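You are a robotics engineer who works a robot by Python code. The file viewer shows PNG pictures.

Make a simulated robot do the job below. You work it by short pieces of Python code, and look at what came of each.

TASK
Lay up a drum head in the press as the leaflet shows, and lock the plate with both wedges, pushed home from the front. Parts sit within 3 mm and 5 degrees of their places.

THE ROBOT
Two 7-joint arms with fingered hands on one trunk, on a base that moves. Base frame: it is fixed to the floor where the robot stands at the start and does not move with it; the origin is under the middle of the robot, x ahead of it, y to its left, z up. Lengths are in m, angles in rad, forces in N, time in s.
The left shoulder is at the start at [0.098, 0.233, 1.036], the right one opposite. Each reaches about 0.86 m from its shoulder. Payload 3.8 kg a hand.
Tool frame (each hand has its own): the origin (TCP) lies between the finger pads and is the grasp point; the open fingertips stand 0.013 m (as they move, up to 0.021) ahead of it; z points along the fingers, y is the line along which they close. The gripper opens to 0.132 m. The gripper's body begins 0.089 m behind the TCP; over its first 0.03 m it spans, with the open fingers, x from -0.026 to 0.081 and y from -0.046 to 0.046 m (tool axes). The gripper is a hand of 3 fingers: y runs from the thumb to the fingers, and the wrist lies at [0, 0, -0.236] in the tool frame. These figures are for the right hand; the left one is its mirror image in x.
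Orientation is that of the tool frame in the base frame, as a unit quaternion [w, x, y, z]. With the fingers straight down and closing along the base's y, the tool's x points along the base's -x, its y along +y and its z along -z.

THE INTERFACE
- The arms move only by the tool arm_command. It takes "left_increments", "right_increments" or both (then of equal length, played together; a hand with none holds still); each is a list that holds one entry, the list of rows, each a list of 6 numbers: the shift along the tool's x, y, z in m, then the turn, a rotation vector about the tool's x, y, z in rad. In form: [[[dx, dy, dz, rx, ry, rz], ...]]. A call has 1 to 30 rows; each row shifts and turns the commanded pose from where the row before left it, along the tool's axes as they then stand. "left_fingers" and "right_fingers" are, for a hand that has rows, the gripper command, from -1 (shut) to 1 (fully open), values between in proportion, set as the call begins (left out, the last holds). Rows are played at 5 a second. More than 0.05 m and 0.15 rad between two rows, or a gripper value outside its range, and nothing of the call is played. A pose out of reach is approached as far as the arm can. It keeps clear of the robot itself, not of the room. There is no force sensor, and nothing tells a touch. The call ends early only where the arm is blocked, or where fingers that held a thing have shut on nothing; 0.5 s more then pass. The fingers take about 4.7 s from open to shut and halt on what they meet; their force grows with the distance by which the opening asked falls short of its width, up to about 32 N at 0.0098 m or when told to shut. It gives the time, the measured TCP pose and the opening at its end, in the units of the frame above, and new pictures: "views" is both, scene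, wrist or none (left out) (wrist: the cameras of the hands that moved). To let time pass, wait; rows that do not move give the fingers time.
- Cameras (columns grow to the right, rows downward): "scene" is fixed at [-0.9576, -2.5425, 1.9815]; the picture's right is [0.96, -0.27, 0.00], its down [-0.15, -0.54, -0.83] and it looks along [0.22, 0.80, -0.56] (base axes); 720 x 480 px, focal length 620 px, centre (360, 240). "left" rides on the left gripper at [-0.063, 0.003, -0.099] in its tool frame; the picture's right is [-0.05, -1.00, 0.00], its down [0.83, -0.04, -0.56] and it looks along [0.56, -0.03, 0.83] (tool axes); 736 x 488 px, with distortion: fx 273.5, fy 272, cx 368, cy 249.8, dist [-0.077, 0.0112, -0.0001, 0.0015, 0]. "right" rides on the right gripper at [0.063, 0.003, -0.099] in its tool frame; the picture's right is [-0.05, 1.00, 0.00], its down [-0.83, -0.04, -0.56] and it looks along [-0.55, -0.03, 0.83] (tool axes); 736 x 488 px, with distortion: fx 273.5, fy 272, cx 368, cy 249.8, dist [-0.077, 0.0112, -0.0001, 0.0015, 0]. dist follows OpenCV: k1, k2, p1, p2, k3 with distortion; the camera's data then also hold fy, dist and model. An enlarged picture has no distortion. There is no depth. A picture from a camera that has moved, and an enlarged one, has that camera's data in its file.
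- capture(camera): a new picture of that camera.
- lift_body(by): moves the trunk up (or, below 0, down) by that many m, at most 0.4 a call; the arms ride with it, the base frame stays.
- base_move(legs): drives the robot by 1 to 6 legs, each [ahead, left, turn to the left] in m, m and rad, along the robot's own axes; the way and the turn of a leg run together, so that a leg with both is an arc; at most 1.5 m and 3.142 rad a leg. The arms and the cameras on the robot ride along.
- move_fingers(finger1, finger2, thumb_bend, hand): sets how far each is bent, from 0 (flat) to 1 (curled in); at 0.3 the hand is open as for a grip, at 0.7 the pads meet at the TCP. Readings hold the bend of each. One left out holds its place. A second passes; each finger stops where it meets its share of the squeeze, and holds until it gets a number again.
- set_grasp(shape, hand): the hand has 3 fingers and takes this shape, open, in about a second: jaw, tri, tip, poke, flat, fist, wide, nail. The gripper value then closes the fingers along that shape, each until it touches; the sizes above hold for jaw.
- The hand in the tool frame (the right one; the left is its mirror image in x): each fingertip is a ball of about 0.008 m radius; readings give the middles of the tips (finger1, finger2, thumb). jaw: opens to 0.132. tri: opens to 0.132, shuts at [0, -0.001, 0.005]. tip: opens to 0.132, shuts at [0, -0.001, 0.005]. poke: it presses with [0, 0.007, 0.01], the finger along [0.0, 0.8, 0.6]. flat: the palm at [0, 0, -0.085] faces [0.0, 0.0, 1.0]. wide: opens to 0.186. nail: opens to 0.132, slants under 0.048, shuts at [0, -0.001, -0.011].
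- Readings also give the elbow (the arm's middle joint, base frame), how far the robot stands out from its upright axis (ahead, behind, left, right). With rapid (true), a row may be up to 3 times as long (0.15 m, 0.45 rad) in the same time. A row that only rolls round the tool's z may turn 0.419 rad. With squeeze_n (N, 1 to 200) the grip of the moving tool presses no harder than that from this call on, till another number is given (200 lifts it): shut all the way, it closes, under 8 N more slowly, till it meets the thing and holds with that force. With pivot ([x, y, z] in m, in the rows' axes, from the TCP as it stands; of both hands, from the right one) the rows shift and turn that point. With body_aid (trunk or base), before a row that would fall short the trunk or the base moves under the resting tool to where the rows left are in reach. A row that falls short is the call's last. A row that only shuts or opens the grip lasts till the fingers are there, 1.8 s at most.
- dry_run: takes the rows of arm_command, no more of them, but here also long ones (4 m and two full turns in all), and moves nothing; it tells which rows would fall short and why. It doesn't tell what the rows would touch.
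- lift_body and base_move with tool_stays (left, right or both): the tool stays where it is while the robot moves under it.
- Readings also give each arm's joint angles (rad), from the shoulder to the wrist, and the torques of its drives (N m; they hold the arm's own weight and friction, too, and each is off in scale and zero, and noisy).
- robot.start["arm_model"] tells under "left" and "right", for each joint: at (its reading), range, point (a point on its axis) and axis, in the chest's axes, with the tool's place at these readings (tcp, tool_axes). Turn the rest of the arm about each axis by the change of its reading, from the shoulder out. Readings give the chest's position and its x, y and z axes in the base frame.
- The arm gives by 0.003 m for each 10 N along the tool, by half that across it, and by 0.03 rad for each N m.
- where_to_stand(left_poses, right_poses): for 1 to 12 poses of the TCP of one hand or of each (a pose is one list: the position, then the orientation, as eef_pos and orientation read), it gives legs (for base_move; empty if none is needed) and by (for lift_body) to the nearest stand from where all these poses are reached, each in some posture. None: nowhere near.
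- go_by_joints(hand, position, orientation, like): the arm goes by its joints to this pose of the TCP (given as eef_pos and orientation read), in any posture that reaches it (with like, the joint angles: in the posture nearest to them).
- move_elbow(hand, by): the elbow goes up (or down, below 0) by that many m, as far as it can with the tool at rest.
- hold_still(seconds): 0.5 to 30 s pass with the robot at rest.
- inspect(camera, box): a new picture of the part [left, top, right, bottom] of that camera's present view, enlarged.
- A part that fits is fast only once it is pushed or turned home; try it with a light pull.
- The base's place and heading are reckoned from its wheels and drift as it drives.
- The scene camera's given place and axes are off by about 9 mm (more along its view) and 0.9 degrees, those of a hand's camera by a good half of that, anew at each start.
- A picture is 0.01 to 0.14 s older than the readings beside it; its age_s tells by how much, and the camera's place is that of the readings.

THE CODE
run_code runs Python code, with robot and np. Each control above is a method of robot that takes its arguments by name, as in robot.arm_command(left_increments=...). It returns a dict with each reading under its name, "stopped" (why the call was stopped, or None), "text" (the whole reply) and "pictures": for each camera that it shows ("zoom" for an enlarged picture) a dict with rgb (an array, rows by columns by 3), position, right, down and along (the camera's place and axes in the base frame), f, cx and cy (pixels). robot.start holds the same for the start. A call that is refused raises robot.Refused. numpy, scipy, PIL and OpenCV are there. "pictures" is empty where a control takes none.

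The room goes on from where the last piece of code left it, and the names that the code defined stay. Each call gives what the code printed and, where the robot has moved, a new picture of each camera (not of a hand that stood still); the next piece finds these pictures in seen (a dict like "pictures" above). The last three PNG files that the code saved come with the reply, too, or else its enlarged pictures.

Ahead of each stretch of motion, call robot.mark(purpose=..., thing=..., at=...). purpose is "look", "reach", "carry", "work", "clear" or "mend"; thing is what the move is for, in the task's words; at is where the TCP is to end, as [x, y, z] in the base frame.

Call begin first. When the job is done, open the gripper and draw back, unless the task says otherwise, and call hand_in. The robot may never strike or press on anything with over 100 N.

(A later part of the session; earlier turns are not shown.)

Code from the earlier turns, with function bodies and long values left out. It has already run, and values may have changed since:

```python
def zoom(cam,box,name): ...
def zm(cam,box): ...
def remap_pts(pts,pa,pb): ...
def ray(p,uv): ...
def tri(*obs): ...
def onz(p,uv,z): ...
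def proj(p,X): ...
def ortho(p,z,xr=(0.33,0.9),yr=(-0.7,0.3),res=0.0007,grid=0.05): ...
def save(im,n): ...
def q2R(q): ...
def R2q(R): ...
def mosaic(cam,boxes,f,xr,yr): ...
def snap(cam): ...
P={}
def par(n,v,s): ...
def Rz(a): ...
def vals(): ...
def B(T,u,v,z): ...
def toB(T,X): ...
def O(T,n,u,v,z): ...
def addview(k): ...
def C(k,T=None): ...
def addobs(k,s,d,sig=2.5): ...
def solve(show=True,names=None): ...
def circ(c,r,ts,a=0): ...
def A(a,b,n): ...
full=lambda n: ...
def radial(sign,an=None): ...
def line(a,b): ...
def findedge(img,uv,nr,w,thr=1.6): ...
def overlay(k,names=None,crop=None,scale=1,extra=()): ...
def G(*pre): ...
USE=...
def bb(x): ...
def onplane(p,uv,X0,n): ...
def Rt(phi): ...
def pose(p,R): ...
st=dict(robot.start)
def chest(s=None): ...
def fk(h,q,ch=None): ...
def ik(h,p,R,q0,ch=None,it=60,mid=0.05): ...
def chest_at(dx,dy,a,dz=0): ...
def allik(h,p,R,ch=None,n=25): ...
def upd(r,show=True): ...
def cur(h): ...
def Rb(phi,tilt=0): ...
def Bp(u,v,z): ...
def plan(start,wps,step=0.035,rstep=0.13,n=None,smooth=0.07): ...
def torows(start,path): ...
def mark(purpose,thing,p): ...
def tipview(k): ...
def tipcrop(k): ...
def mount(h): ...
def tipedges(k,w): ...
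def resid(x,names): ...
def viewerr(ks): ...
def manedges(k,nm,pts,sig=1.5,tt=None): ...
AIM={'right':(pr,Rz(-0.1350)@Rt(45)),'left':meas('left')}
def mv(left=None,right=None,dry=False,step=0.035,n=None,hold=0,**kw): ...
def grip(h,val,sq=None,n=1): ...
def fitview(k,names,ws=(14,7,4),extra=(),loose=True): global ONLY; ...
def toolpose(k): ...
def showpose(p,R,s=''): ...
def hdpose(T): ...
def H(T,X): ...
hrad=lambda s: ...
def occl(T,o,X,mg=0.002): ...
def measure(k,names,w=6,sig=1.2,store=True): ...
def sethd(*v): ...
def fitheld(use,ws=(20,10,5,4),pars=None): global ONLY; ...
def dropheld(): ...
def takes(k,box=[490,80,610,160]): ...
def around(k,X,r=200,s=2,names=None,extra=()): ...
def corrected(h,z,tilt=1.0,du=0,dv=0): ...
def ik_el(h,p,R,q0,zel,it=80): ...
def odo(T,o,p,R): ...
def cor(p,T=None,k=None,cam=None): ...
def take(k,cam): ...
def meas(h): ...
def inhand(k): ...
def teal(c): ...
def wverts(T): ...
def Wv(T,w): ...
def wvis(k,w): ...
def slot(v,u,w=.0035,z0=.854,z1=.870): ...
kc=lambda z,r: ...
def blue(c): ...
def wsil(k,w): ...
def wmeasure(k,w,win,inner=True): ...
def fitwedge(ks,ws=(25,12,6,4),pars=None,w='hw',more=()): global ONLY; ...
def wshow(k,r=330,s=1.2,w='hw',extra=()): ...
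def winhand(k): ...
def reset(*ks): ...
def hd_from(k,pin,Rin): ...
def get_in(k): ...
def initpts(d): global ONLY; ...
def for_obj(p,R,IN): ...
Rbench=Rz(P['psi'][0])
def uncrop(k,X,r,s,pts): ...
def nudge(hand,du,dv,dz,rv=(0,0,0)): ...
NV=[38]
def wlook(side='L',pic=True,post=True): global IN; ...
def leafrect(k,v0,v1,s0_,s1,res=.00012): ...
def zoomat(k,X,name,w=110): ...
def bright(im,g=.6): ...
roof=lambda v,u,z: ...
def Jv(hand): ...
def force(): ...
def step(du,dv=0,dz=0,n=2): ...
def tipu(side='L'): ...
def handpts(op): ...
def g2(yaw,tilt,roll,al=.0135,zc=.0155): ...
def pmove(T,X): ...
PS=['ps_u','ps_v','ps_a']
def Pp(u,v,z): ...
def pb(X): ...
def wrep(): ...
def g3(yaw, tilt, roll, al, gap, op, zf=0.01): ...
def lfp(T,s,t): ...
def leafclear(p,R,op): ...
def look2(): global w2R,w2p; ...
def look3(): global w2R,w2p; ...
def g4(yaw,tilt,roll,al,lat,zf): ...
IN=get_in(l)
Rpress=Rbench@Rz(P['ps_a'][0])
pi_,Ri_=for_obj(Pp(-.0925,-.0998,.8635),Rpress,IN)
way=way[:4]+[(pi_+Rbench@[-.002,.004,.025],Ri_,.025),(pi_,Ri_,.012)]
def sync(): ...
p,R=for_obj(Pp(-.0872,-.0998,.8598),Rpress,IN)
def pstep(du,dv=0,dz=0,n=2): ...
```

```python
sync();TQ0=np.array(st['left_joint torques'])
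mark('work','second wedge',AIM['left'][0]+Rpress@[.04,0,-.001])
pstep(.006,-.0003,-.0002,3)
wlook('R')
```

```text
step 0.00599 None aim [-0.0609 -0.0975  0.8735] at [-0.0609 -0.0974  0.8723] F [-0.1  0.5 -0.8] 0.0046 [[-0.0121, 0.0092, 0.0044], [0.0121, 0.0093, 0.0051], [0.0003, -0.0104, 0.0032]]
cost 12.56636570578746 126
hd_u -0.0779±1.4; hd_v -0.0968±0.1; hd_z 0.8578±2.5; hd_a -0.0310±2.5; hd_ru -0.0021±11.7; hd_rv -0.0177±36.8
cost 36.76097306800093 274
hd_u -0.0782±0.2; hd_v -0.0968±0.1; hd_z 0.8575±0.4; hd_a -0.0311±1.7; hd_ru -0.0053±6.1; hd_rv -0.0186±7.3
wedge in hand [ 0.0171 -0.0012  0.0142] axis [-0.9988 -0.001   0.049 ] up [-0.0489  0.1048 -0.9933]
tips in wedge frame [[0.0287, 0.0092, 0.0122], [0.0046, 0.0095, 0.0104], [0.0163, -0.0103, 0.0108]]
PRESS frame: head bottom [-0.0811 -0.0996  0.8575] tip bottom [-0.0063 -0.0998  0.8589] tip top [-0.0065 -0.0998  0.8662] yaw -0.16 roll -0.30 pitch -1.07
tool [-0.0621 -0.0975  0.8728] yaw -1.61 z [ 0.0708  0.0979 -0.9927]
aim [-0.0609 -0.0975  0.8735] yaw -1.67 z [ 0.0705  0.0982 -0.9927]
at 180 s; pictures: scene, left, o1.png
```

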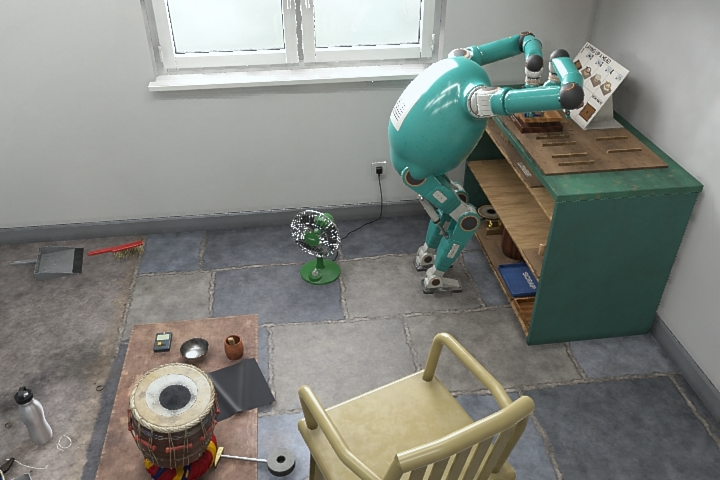

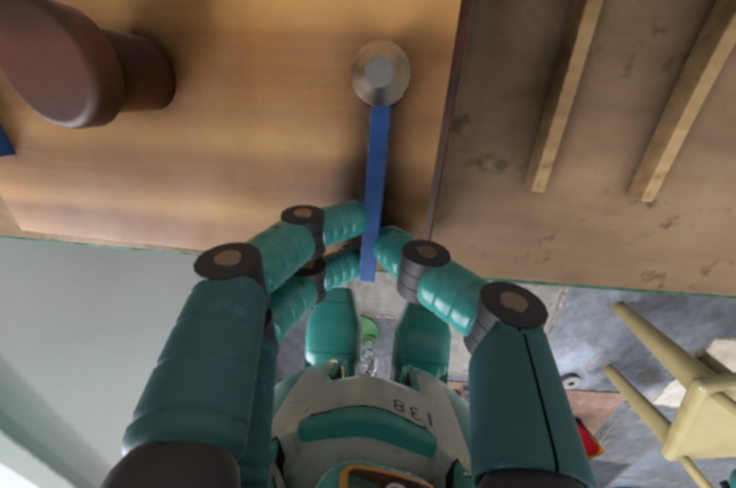

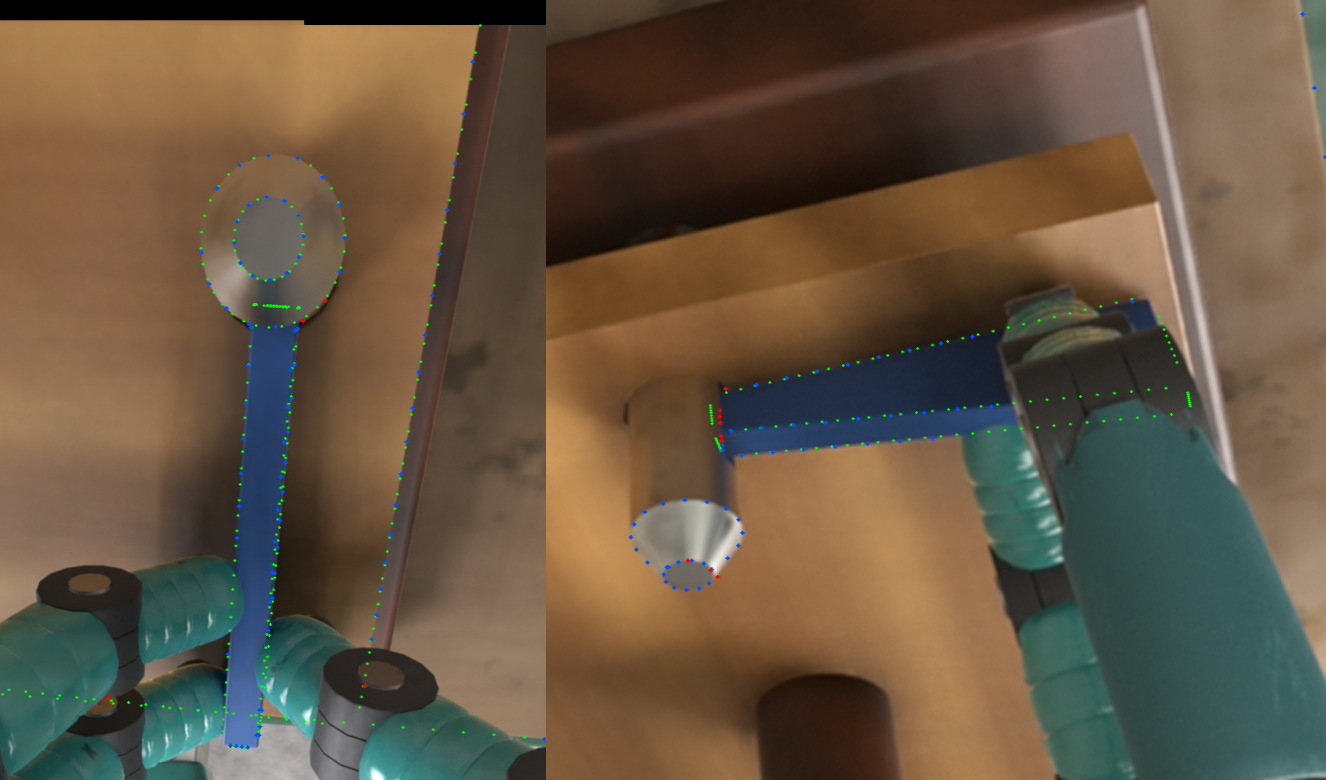

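```python
IN=(np.array([.0166,-.0012,.0134]),IN[1])
pstep(.020,0,.0003,5)
if force()[0]<2.5: pstep(.008,0,0,2)
wlook('R')
```

```text
step 0.01999 None aim [-0.041  -0.0981  0.8738] at [-0.0398 -0.0987  0.8726] F [-0.  -0.7 -0.5] 0.0046 [[-0.0121, 0.0092, 0.0044], [0.0121, 0.0093, 0.0051], [0.0003, -0.0104, 0.0032]]
step 0.008 None aim [-0.033  -0.0983  0.8738] at [-0.0312 -0.0984  0.8733] F [ 0.2 -0.4 -0.6] 0.0046 [[-0.0121, 0.0092, 0.0044], [0.0121, 0.0093, 0.0051], [0.0003, -0.0104, 0.0032]]
cost 12.451248902188718 120
hd_u -0.0478±0.1; hd_v -0.0979±0.1; hd_z 0.8592±0.4; hd_a -0.0330±1.7; hd_ru 0.0054±8.1; hd_rv -0.0475±18.8
cost 32.449979958283755 269
hd_u -0.0481±0.1; hd_v -0.0980±0.1; hd_z 0.8601±0.2; hd_a -0.0292±1.6; hd_ru -0.0013±8.0; hd_rv 0.0079±4.7
wedge in hand [ 0.0168 -0.0013  0.0132] axis [-0.997  -0.0011  0.0771] up [-0.0768  0.1005 -0.992 ]
tips in wedge frame [[0.0281, 0.0094, 0.012], [0.004, 0.0097, 0.0095], [0.0156, -0.0102, 0.0103]]
PRESS frame: head bottom [-0.051  -0.1     0.8601] tip bottom [ 0.0238 -0.1001  0.8595] tip top [ 0.0238 -0.1     0.8668] yaw -0.05 roll -0.08 pitch 0.45
tool [-0.0323 -0.0986  0.8745] yaw -1.65 z [ 0.0722  0.0967 -0.9927]
aim [-0.033  -0.0983  0.8738] yaw -1.67 z [ 0.0705  0.0982 -0.9927]
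at 182 s; pictures: scene, left, o1.png
```

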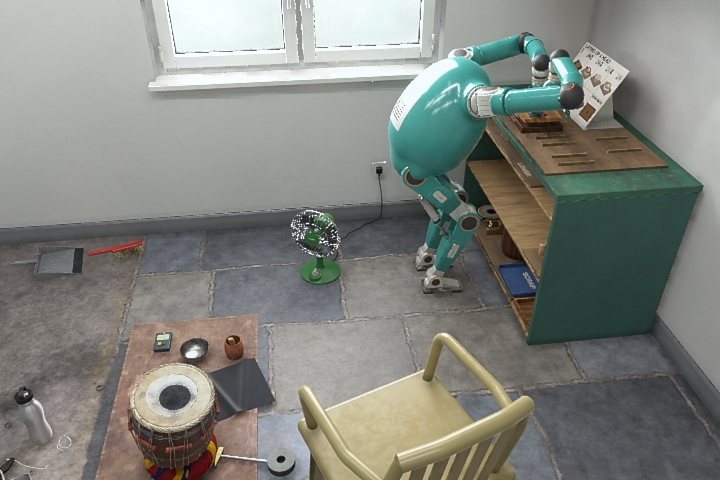

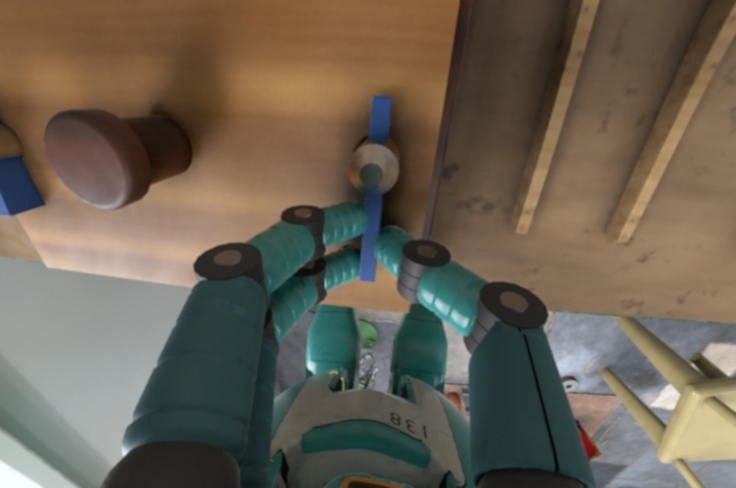

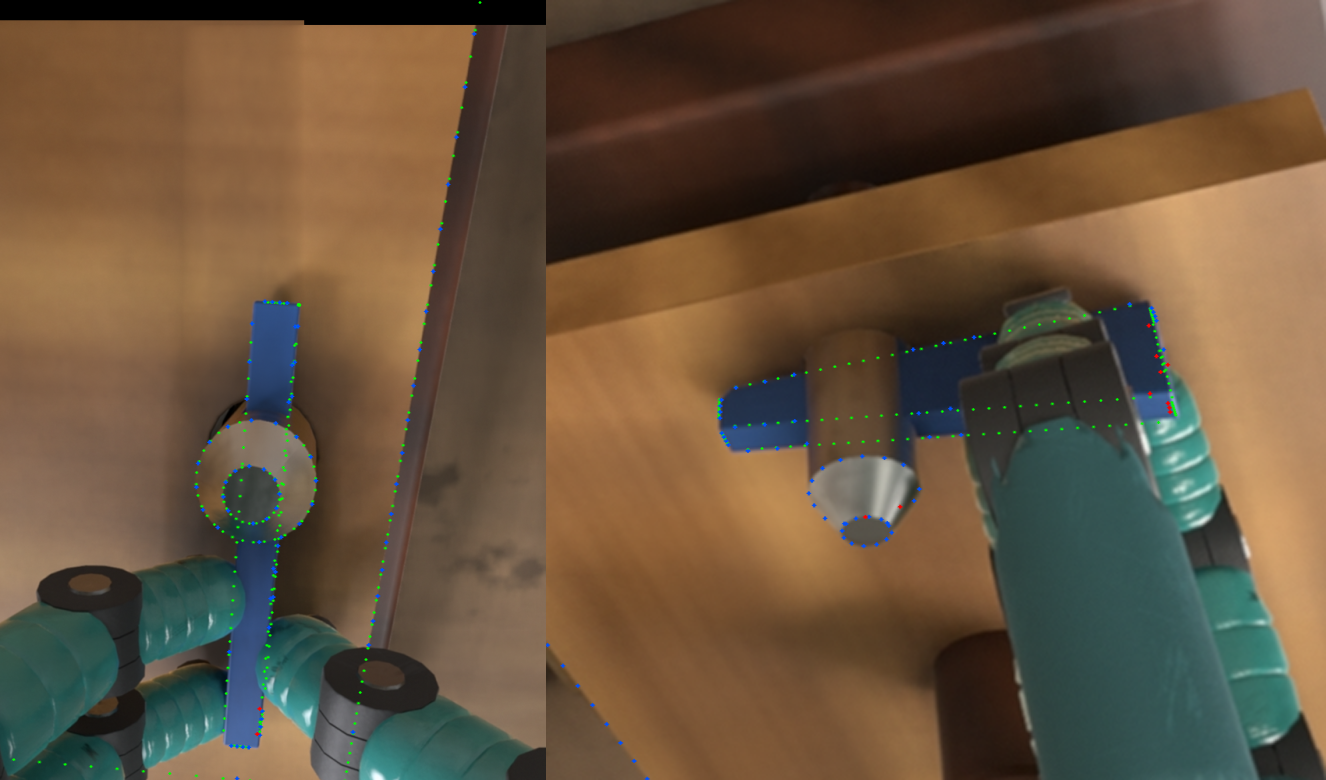

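```python
sync()
pstep(.0065,.0002,-.0014,3)
wlook('R')
```

```text
step 0.0065 None aim [-0.0258 -0.0985  0.8731] at [-0.025  -0.0977  0.8711] F [-0.7  0.5  0. ] 0.0047 [[-0.0121, 0.0092, 0.0044], [0.0121, 0.0093, 0.0051], [0.0003, -0.0104, 0.0032]]
cost 14.369642326890492 110
hd_u -0.0422±0.2; hd_v -0.0974±0.1; hd_z 0.8583±0.5; hd_a -0.0349±2.5; hd_ru -0.0038±9.5; hd_rv -0.0097±31.1
cost 34.41469918657478 261
hd_u -0.0423±0.1; hd_v -0.0975±0.1; hd_z 0.8583±0.2; hd_a -0.0331±1.7; hd_ru -0.0078±8.5; hd_rv 0.0028±4.3
wedge in hand [ 0.0167 -0.0013  0.0131] axis [-0.9973 -0.0044  0.0733] up [-0.0733  0.1067 -0.9916]
tips in wedge frame [[0.028, 0.0094, 0.0119], [0.0039, 0.0097, 0.0094], [0.0156, -0.0101, 0.0101]]
PRESS frame: head bottom [-0.0453 -0.0993  0.8583] tip bottom [ 0.0295 -0.0997  0.8582] tip top [ 0.0296 -0.0996  0.8654] yaw -0.27 roll -0.45 pitch 0.16
tool [-0.0266 -0.098   0.8727] yaw -1.66 z [ 0.074   0.0965 -0.9926]
aim [-0.0258 -0.0985  0.8731] yaw -1.65 z [ 0.0722  0.0967 -0.9927]
at 183 s; pictures: scene, left, o1.png
```

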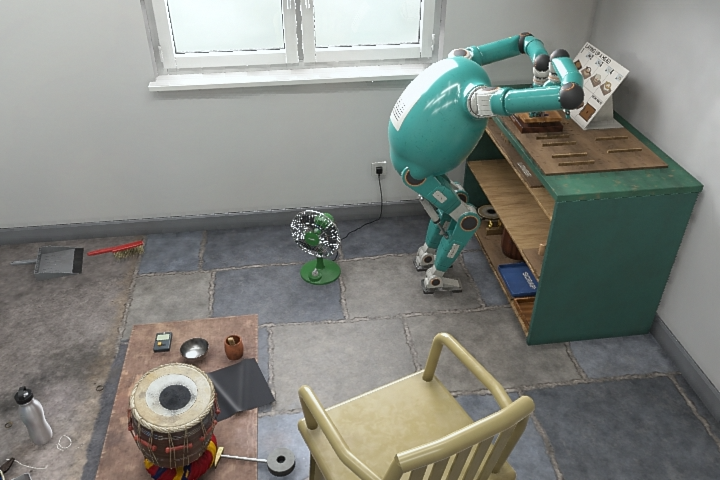

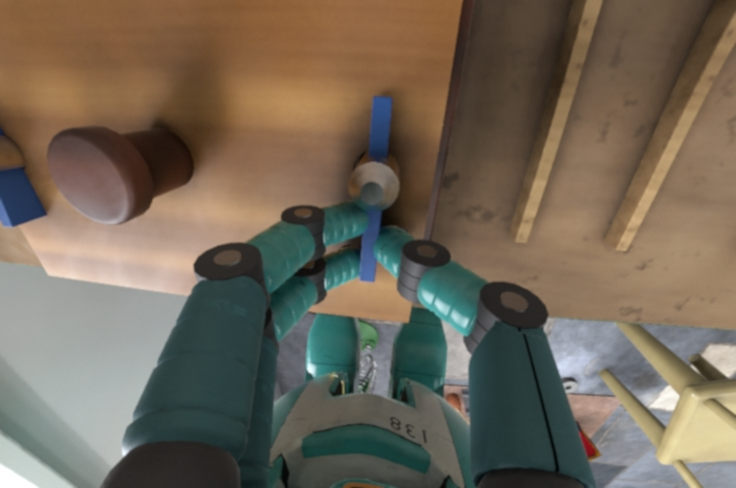

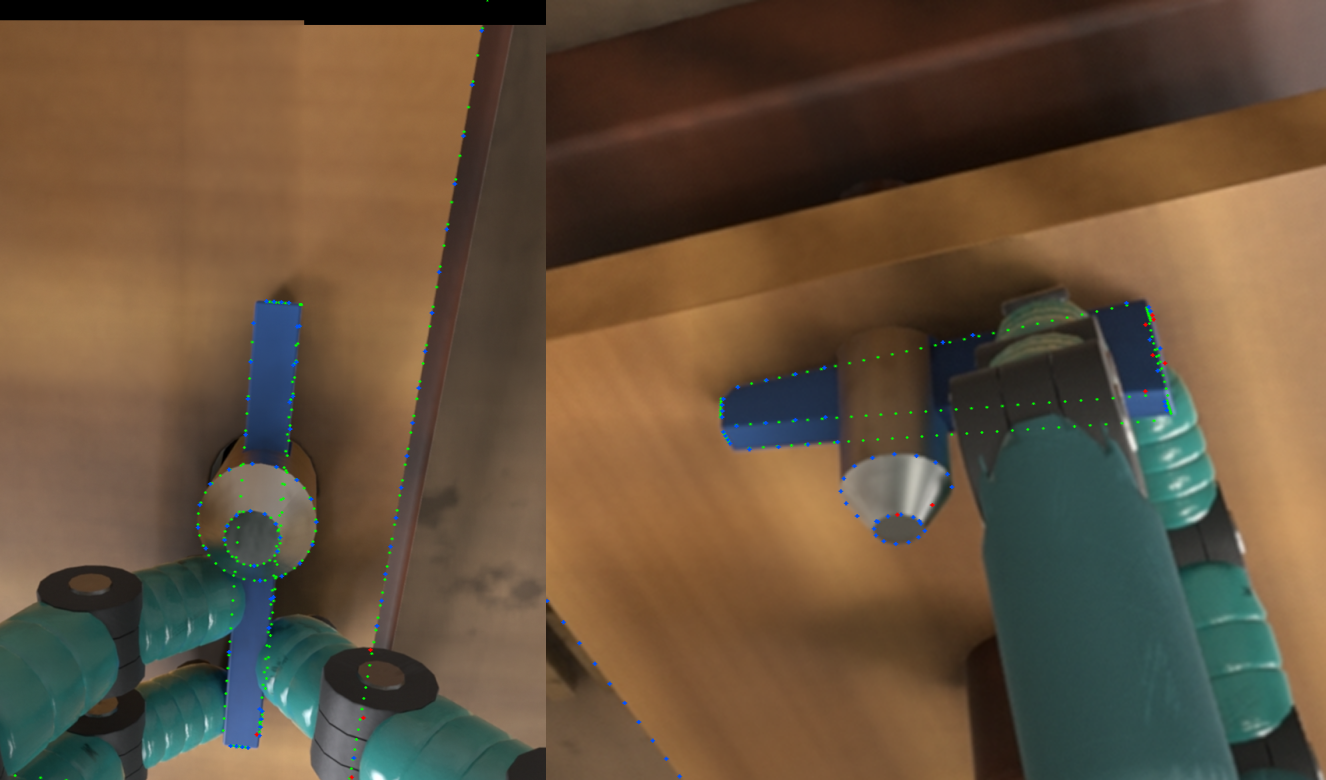

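```python
for k in ['l22','l23','l24','l25','l1','r4','r5','l18','l19','l20']:
    print(k,np.round(proj(C(k),Bp(.009,-.1,.865))),np.round(proj(C(k),Bp(.009,.1,.865))))
def slotpts(v,u,fr=Bp): return np.array([fr(u*np.sqrt(1-(y/.009)**2),v+y,z) for y in(-.004,0,.004) for z in(.856,.868,.870,.872)])
ims=[]
for k in ['l22','l23','l1']:
    ims.append(around(k,Bp(.009,.1,.865),125,2,[],[slotpts(.0998,.009)]))
save(np.hstack(ims),'o1')
k=f'r{NV[0]}';zoomat(k,Pp(-.005,-.0998,.868),'zr3',60)
k=f'l{NV[0]}';zoomat(k,Pp(.008,-.0998,.868),'zl3',80)
save(np.hstack([overlay('zr3',[],None,1,[slotpts(-.0998,-.009,Pp)]),overlay('zl3',[],None,1,[slotpts(-.0998,.009,Pp)])]),'o2')
```

```text
l22 [[ 2878. -1321.]] [[1852.  802.]]
l23 [[-3903.  5270.]] [[2597. 1269.]]
l24 [[-3667.  4814.]] [[2646. 1315.]]
l25 [[-8221.  9178.]] [[2490. 1162.]]
l1 [[1594.  900.]] [[990. 870.]]
r4 [[1832.   95.]] [[ 965. 1032.]]
r5 [[1914.   75.]] [[ 953. 1075.]]
l18 [[1905.  241.]] [[ 937. 1011.]]
l19 [[1942.  250.]] [[ 902. 1073.]]
l20 [[2171.  239.]] [[ 818. 1225.]]
at 183 s; pictures: o1.png, o2.png
```

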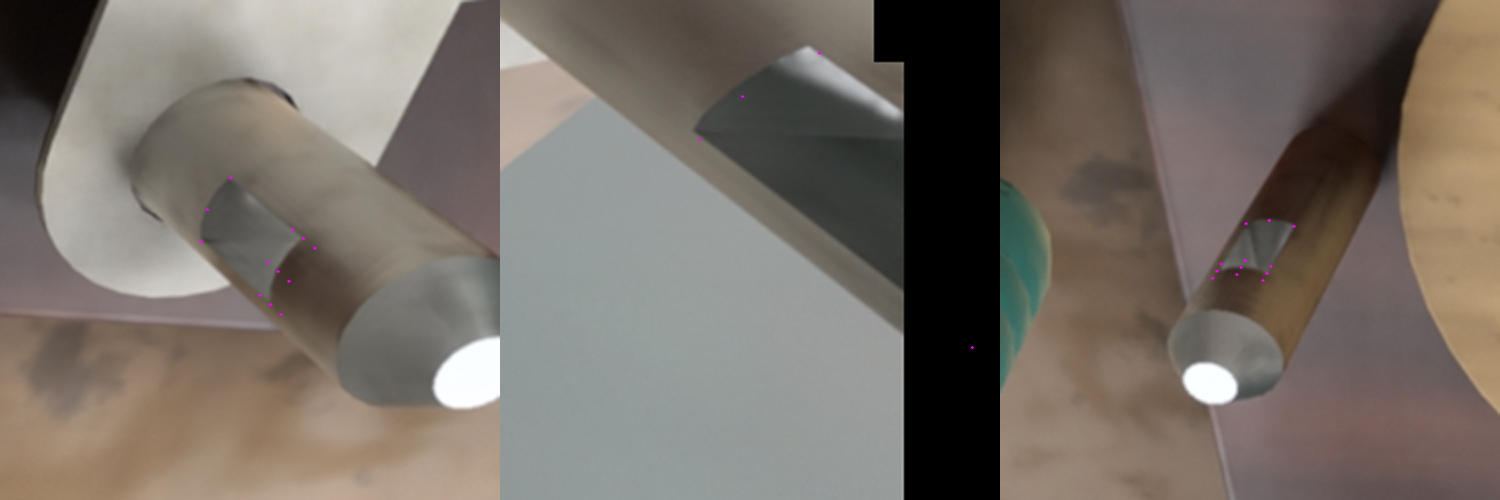

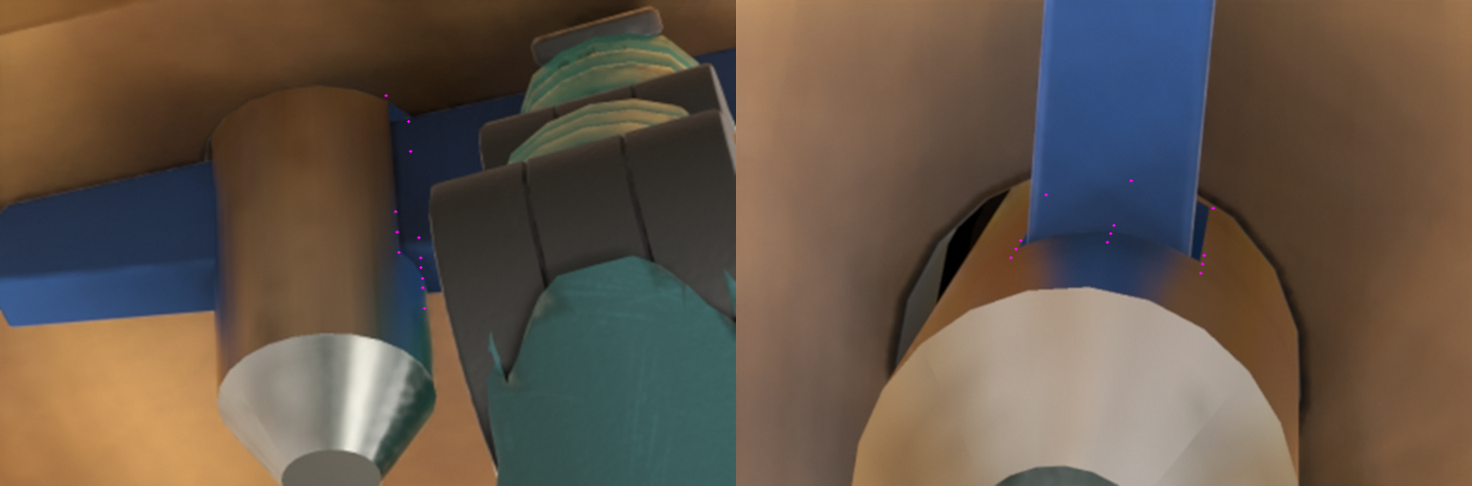

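```python
print(force())
pstep(.002,-.0002,0,2)
wlook('R')
```

```text
[-0.7  0.5  0. ]
step 0.00199 None aim [-0.0238 -0.0988  0.8731] at [-0.0233 -0.0987  0.8722] F [-0.5  0.2  0.7] 0.0047 [[-0.0121, 0.0092, 0.0044], [0.0121, 0.0093, 0.0051], [0.0003, -0.0104, 0.0032]]
cost 13.554410043264433 109
hd_u -0.0401±0.2; hd_v -0.0975±0.1; hd_z 0.8583±0.5; hd_a -0.0364±2.5; hd_ru -0.0028±9.5; hd_rv -0.0073±31.0
cost 37.770883673447656 257
hd_u -0.0403±0.1; hd_v -0.0976±0.1; hd_z 0.8584±0.2; hd_a -0.0349±1.7; hd_ru -0.0072±8.7; hd_rv 0.0072±4.5
wedge in hand [ 0.0167 -0.0013  0.013 ] axis [-0.9969 -0.0048  0.0783] up [-0.0783  0.1084 -0.991 ]
tips in wedge frame [[0.028, 0.0094, 0.012], [0.004, 0.0097, 0.0094], [0.0157, -0.0102, 0.0101]]
PRESS frame: head bottom [-0.0432 -0.0994  0.8584] tip bottom [ 0.0316 -0.0999  0.8579] tip top [ 0.0316 -0.0998  0.8651] yaw -0.37 roll -0.41 pitch 0.41
tool [-0.0245 -0.0982  0.8727] yaw -1.76 z [ 0.0748  0.0985 -0.9923]
aim [-0.0238 -0.0988  0.8731] yaw -1.65 z [ 0.0722  0.0967 -0.9927]
at 183 s; pictures: scene, o1.png
```

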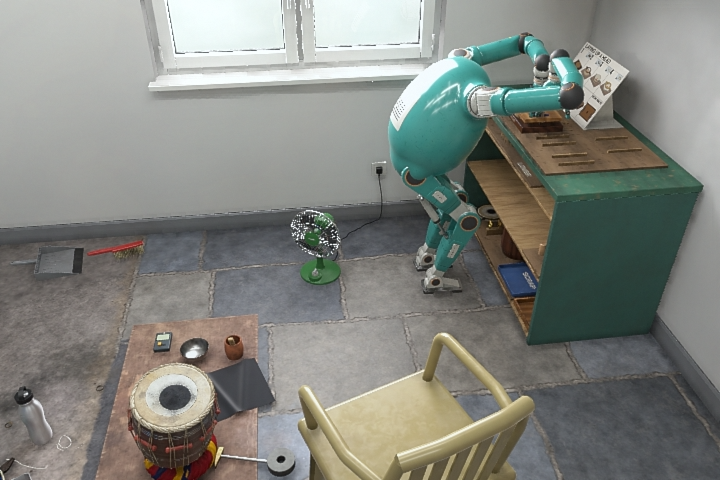

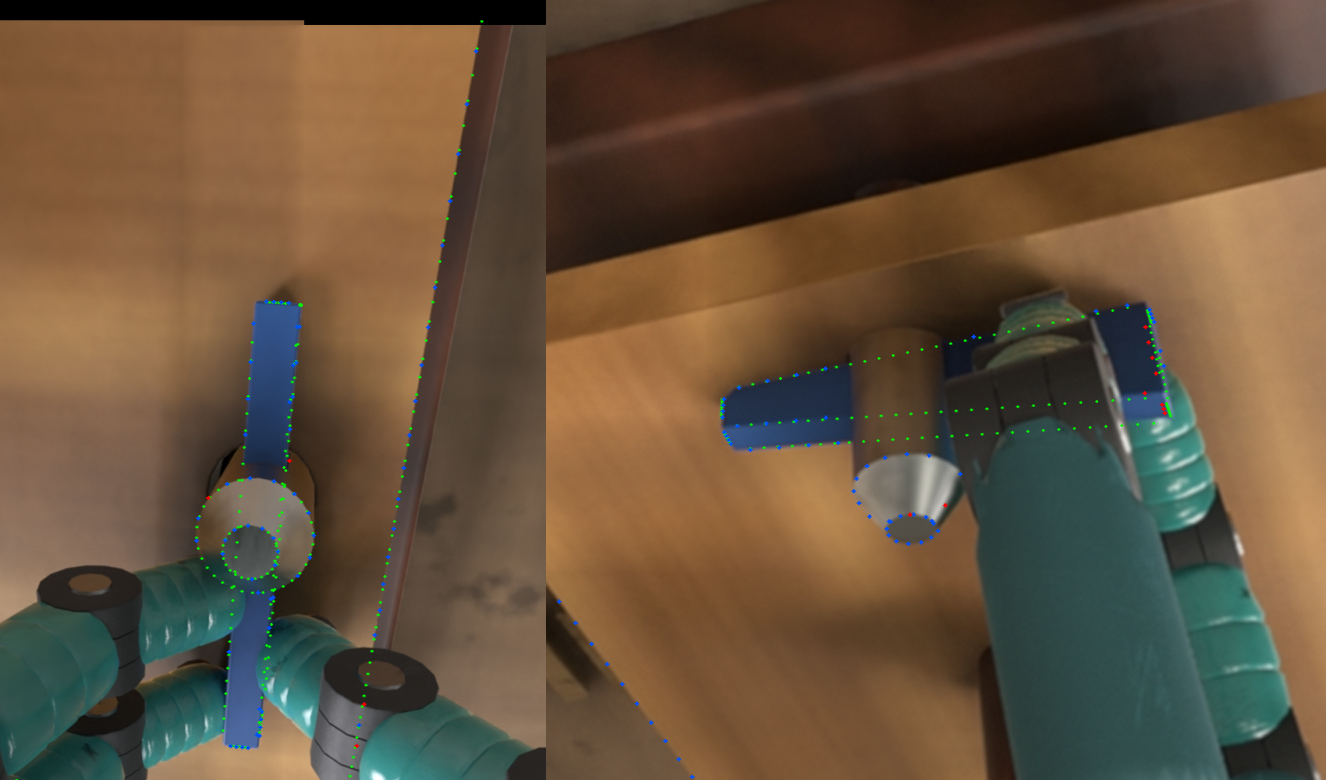

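```python
sync()
a0=AIM['left'];a1=nudge('left',-.0003,0,.0008);a2=nudge('left',-.001,0,.0018)
r=upd(robot.arm_command(left_increments=[torows(a0,[a0,a0,a1,a2])],left_fingers=0.018/0.093-1),False);AIM['left']=a2
print(r['stopped'],st['left_width'],force())
def plook(side,pic=True):
    NV[0]+=1;l,r=f'l{NV[0]}',f'r{NV[0]}';take(l,'left');take(r,'right')
    for a in 'tr':
        for i in range(3): P[f'{r}_{a}{i}'][0]=P[f'{r}_{a}{i}'][1]=P[f'{RREF}_{a}{i}'][0]
    fitview(r,G('mat_l','mat_f'),(12,6));fitview(r,G('mat_l','mat_f','sp_r','sp_b','sp_f','topR','coneR'),(14,7,4),PS)
    base=G('mat_f','mat_l','sp_f','sp_l') if side=='L' else G('mat_f','sp_f','sp_r')
    fitview(l,base,(14,6));fitview(l,base+['top'+side,'cone'+side],(30,16,8,4))
    print('press',[round(float(P[n][0]),4) for n in PS])
    fitwedge([l],(40,20,10,6),['hd_u','hd_v','hd_a']);fitwedge([l,r],(10,6,4));wrep();winhand(l);showpose(*toolpose(l),'tool');showpose(*AIM['left'],'aim')
    if pic: save(np.hstack([overlay(l,USE[l]+wvis(l,'hw'),(1000,0,1800,1000),.78),wshow(r,130 if side=='L' else 195,3 if side=='L' else 2)]),'o1')
    dropheld()
RREF=f'r{NV[0]}'
plook('R')
```

```text
None 0.0201 [-0.6  0.2 -0.9]
press [0.0057, 0.0004, -0.0216]
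cost 9.347777817432483 120
hd_u -0.0393±0.1; hd_v -0.0976±0.1; hd_a -0.0324±1.2
cost 36.414896695946716 301
hd_u -0.0393±0.1; hd_v -0.0976±0.1; hd_z 0.8585±0.2; hd_a -0.0321±1.3; hd_ru -0.0051±5.7; hd_rv 0.0085±4.3
PRESS frame: head bottom [-0.0429 -0.099   0.8585] tip bottom [ 0.0319 -0.0998  0.8579] tip top [ 0.0319 -0.0997  0.8652] yaw -0.61 roll -0.29 pitch 0.49
wedge in hand [ 0.0167 -0.0013  0.0141] axis [-0.9974 -0.0063  0.0724] up [-0.0726  0.103  -0.992 ]
tips in wedge frame [[0.0281, 0.017, 0.0133], [0.0045, 0.0177, 0.0105], [0.0161, -0.0203, 0.0098]]
tool [-0.0236 -0.0982  0.8738] yaw -1.53 z [ 0.0672  0.0957 -0.9931]
aim [-0.0255 -0.0982  0.8745] yaw -1.76 z [ 0.0748  0.0985 -0.9923]
at 185 s; pictures: scene, left, o1.png
```

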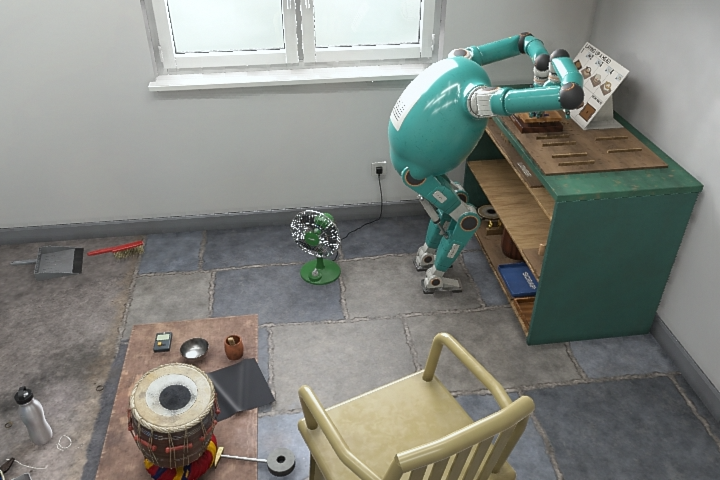

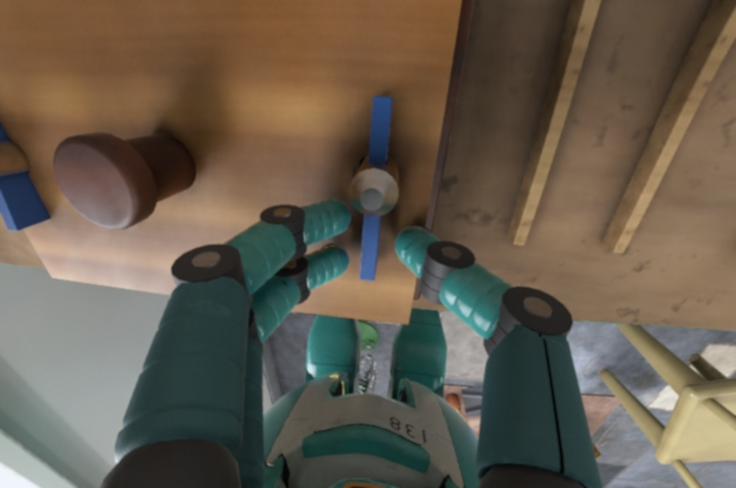

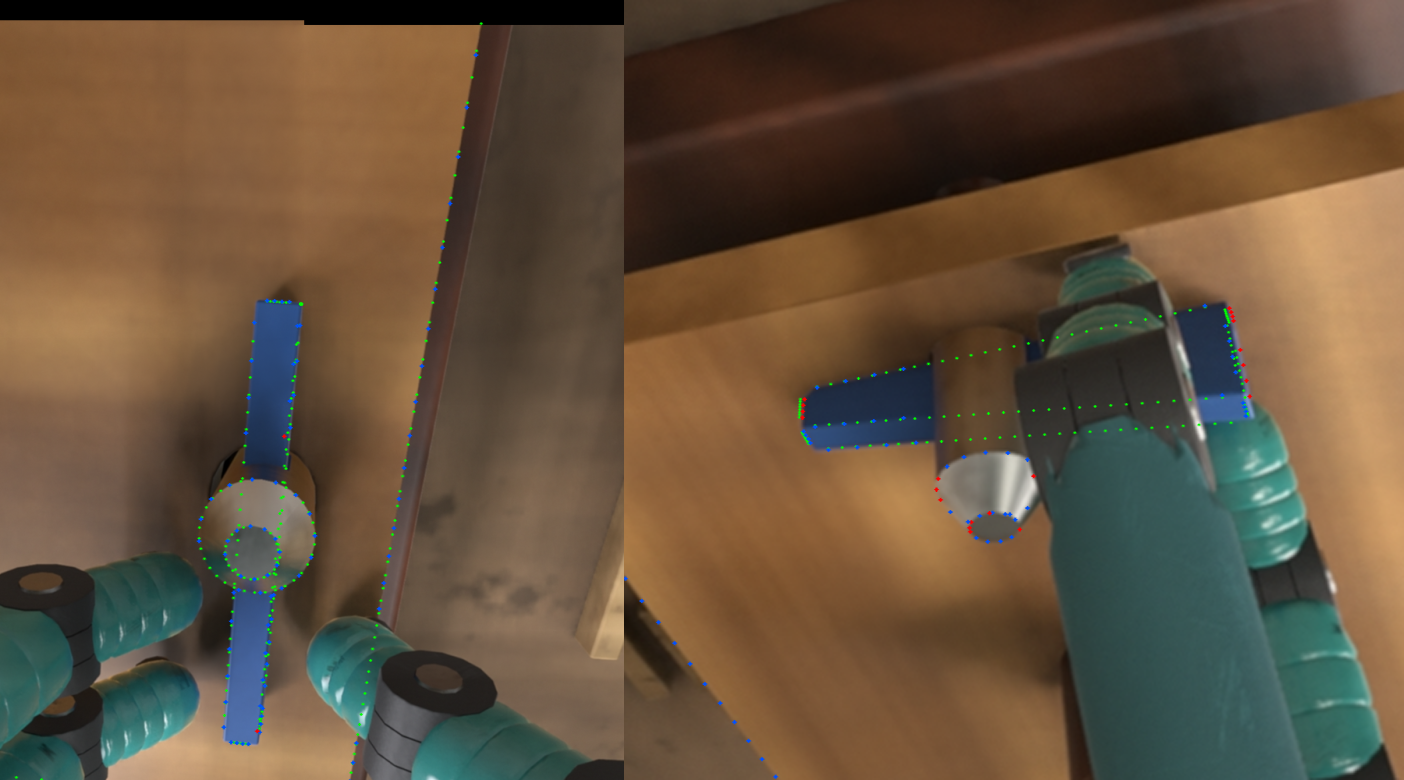

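```python
for n,v in zip(PS,(.0057,.0005,-.0275)):P[n][0]=v
sync();AIM['left']=(AIM['left'][0]+Rbench@[-.0006,0,0],AIM['left'][1])
mark('work','second wedge',AIM['left'][0]+Rpress@[-.007,0,-.001])
a=nudge('left',-.0028,.0003,-.0007)
mv(left=[(a[0],a[1],.003)],n=2)
grip('left',-1,20,1)
TQ0=np.array(st['left_joint torques'])
pstep(-.004,0,0,2)
IN=(np.array([.014,-.0012,.014]),IN[1])
wlook('R')
```

```text
stopped: None clock 186.4
left B [-0.0261 -0.1017  0.8739] yaw-ps -1.41 z [ 0.0771  0.0921 -0.9928] w 0.0182 [0.65, 0.65, 0.65] q [2.231, 0.719, -1.272, 1.998, -1.41, 1.688, 0.178]
right B [-0.0425 -0.2735  0.938 ] yaw-ps 72.79 z [ 0.0039 -0.0046 -1.    ] w 0.1319 [0.3, 0.3, 0.29] q [2.248, 1.389, -1.182, 2.257, -1.121, 1.669, 1.719]
base [0.0936, -0.1824, -0.14] chest [0.1437, -0.191, 1.0241]
left 2 rows; err mm [ 0.4 -1.5  0.8] mrad [ -3.8 -10.1   3.1] elbow [-0.0098  0.1754  1.0967] tips [[-0.0123, 0.0168, 0.0047], [0.0114, 0.0174, 0.0059], [-0.0001, -0.0191, 0.0051]]
grip None 187.9 0.0029 [0.7, 0.69, 0.69] [[-0.0112, 0.0091, 0.0042], [0.0122, 0.0103, 0.0048], [-0.0005, -0.0086, 0.004]] [-0.0252 -0.1002  0.8718]
step -0.004 None aim [-0.031  -0.0978  0.8731] at [-0.031  -0.0983  0.8716] F [-0.3 -0.8 -2. ] 0.0029 [[-0.0112, 0.0091, 0.0042], [0.0122, 0.0103, 0.0048], [-0.0005, -0.0086, 0.004]]
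cost 19.061708675160517 123
hd_u -0.0433±0.1; hd_v -0.0968±0.1; hd_z 0.8588±0.6; hd_a -0.0571±2.2; hd_ru -0.0132±7.4; hd_rv 0.0063±29.7
cost 42.61664805828953 274
hd_u -0.0434±0.1; hd_v -0.0968±0.1; hd_z 0.8587±0.2; hd_a -0.0563±1.5; hd_ru -0.0159±7.3; hd_rv 0.0099±4.8
wedge in hand [ 0.0135 -0.0003  0.0131] axis [-0.9966 -0.0286  0.0778] up [-0.0806  0.1154 -0.99  ]
tips in wedge frame [[0.0236, 0.0087, 0.0118], [0.0003, 0.0095, 0.0095], [0.0134, -0.0091, 0.0091]]
PRESS frame: head bottom [-0.0464 -0.0986  0.8587] tip bottom [ 0.0284 -0.1008  0.8581] tip top [ 0.0284 -0.1007  0.8653] yaw -1.65 roll -0.91 pitch 0.57
tool [-0.0309 -0.0983  0.8727] yaw -1.63 z [ 0.0745  0.097  -0.9925]
aim [-0.031  -0.0978  0.8731] yaw -1.53 z [ 0.0672  0.0957 -0.9931]
at 189 s; pictures: scene, left, o1.png
```

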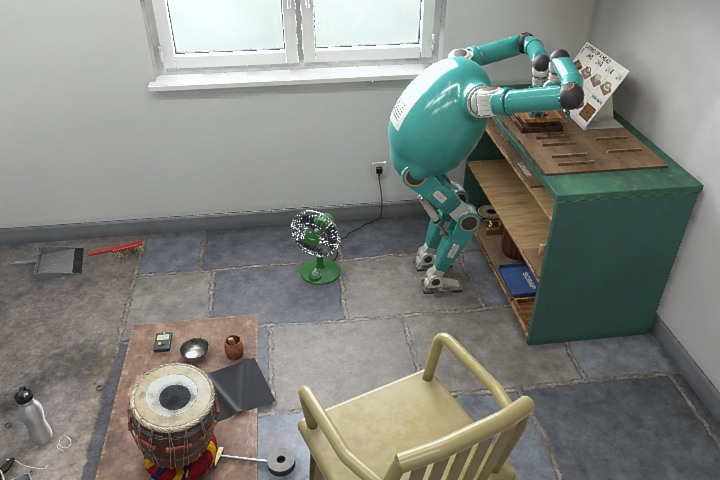

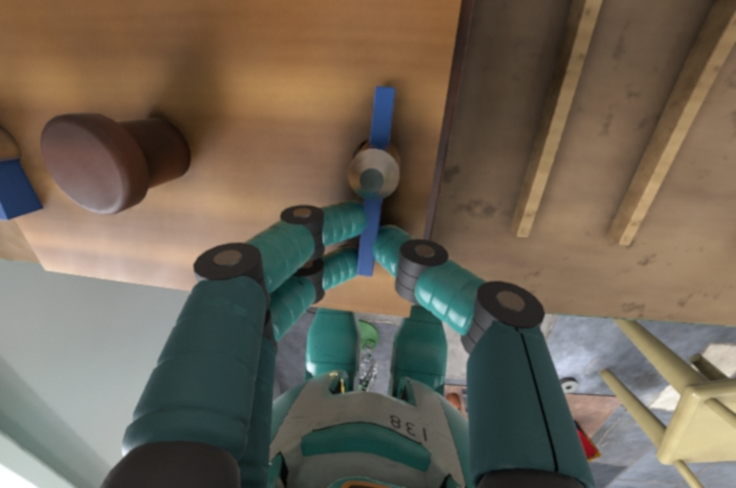

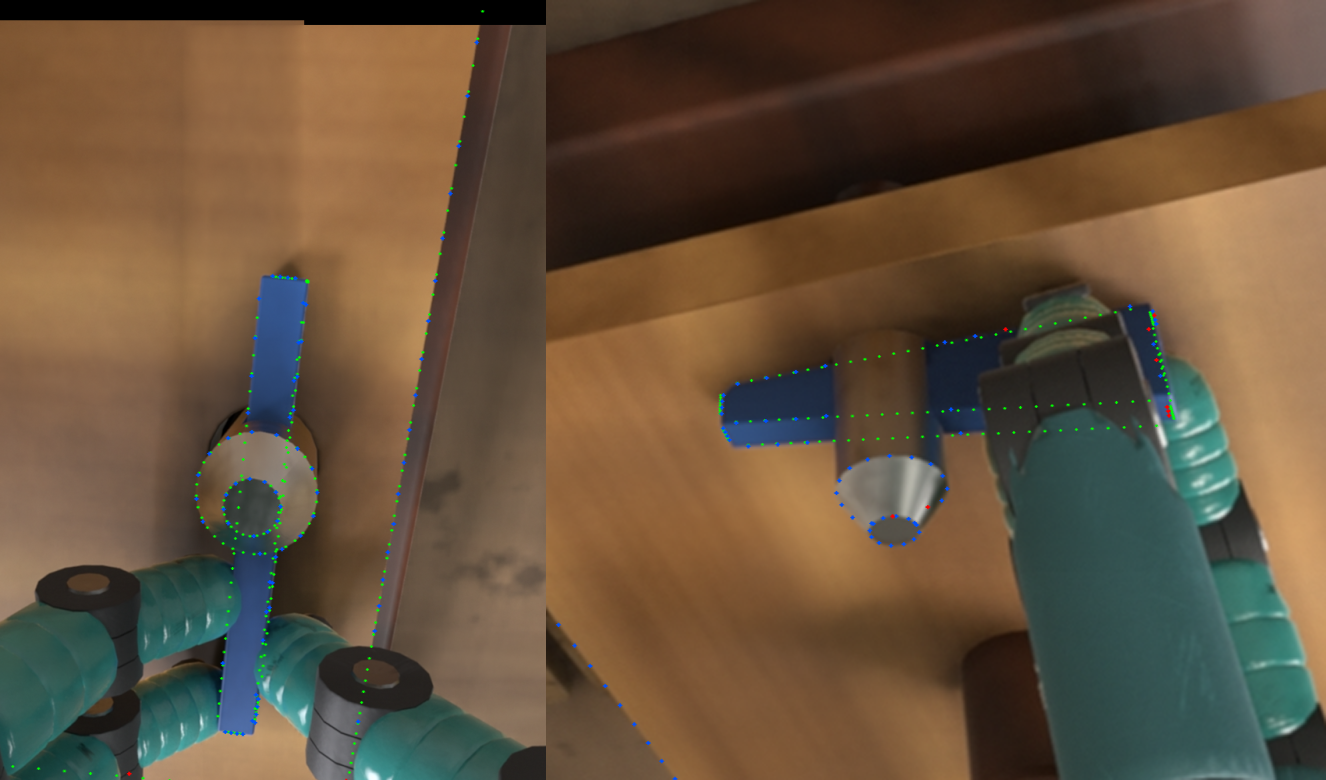

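```python
sync();Rpress=Rbench@Rz(P['ps_a'][0])
w1_=for_obj(Pp(-.055,-.0998,.8586),Rpress,IN);w2_=for_obj(Pp(-.0895,-.0998,.8586),Rpress,IN)
mark('work','second wedge',w2_[0])
mv(left=[(*w1_,.006),(*w2_,.009)])
print(force())
wlook('R')
```

```text
stopped: None clock 190.5
left B [-0.072  -0.1003  0.8722] yaw-ps 0.26 z [ 0.0825  0.1116 -0.9903] w 0.003 [0.7, 0.69, 0.69] q [2.272, 0.688, -1.278, 2.124, -1.363, 1.672, 0.372]
right B [-0.0426 -0.2735  0.938 ] yaw-ps 72.79 z [ 0.0039 -0.0046 -1.    ] w 0.1319 [0.3, 0.3, 0.29] q [2.25, 1.389, -1.18, 2.257, -1.119, 1.669, 1.719]
base [0.0936, -0.1824, -0.14] chest [0.1437, -0.191, 1.0238]
left 8 rows; err mm [ 1.6  0.1 -0.4] mrad [-3.9 -1.9  4.9] elbow [-0.0112  0.1589  1.1102] tips [[-0.0112, 0.0091, 0.0042], [0.0122, 0.0103, 0.0048], [0.0003, -0.0082, 0.0021]]
[-0.4 -0.1 -1.3]
cost 10.461292177695151 139
hd_u -0.0852±0.2; hd_v -0.0966±0.1; hd_z 0.8589±0.5; hd_a -0.0287±2.5; hd_ru -0.0007±6.5; hd_rv -0.0127±29.5
cost 28.68005610528391 287
hd_u -0.0853±0.0; hd_v -0.0967±0.1; hd_z 0.8589±0.2; hd_a -0.0275±1.5; hd_ru -0.0038±5.7; hd_rv -0.0056±4.7
wedge in hand [ 0.0134 -0.0002  0.0132] axis [-0.9972 -0.0317  0.0678] up [-0.0711  0.1146 -0.9909]
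tips in wedge frame [[0.0236, 0.0088, 0.0118], [0.0003, 0.0095, 0.0096], [0.0126, -0.0089, 0.011]]
PRESS frame: head bottom [-0.0882 -0.0997  0.8589] tip bottom [-0.0135 -0.0997  0.8593] tip top [-0.0135 -0.0996  0.8666] yaw 0.00 roll -0.22 pitch -0.32
tool [-0.0729 -0.098   0.8731] yaw 0.29 z [ 0.0765  0.1108 -0.9909]
aim [-0.0742 -0.0981  0.8726] yaw 0.07 z [ 0.081   0.1151 -0.99  ]
at 191 s; pictures: scene, left, o1.png
```

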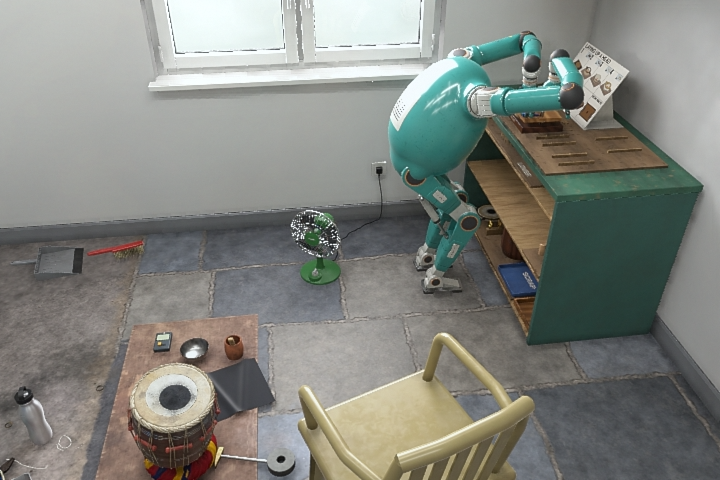

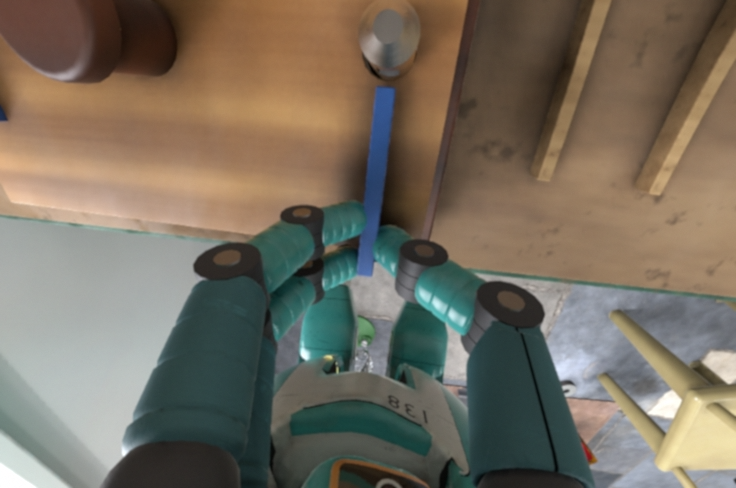

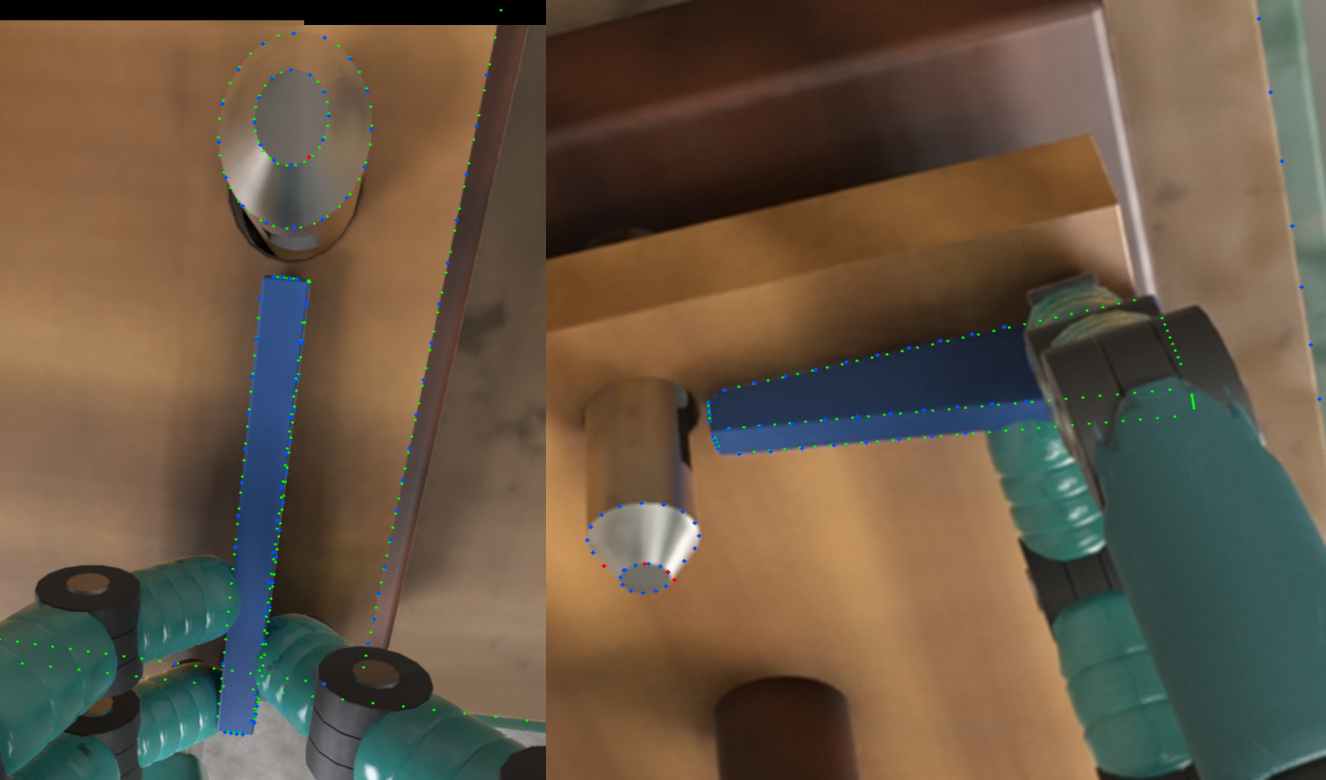

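```python
sync();IN2=IN
mark('work','second wedge',AIM['left'][0]+Rpress@[.048,0,-.001])
pstep(.0045,0,-.0007,2)
wlook('R')
```

```text
step 0.0045 None aim [-0.0684 -0.0981  0.8724] at [-0.0693 -0.0968  0.8722] F [-0.1 -0.1 -2.6] 0.003 [[-0.0112, 0.0091, 0.0042], [0.0122, 0.0103, 0.0048], [0.0003, -0.0082, 0.0021]]
cost 10.514537755252974 131
hd_u -0.0817±0.2; hd_v -0.0962±0.1; hd_z 0.8581±0.6; hd_a -0.0276±2.4; hd_ru -0.0025±6.7; hd_rv -0.0104±29.7
cost 23.755150610939435 276
hd_u -0.0818±0.1; hd_v -0.0963±0.1; hd_z 0.8580±0.2; hd_a -0.0269±1.6; hd_ru -0.0042±5.7; hd_rv -0.0043±5.0
wedge in hand [ 0.0135 -0.0002  0.0133] axis [-0.9971 -0.0325  0.0686] up [-0.0719  0.1145 -0.9908]
tips in wedge frame [[0.0237, 0.0088, 0.0118], [0.0004, 0.0095, 0.0097], [0.0126, -0.0089, 0.0111]]
PRESS frame: head bottom [-0.0848 -0.0991  0.858 ] tip bottom [-0.01   -0.0991  0.8584] tip top [-0.01   -0.0991  0.8656] yaw 0.03 roll -0.24 pitch -0.25
tool [-0.0694 -0.0976  0.8722] yaw 0.36 z [ 0.076   0.1104 -0.991 ]
aim [-0.0684 -0.0981  0.8724] yaw 0.29 z [ 0.0765  0.1108 -0.9909]
at 191 s; pictures: scene, left, o1.png
```

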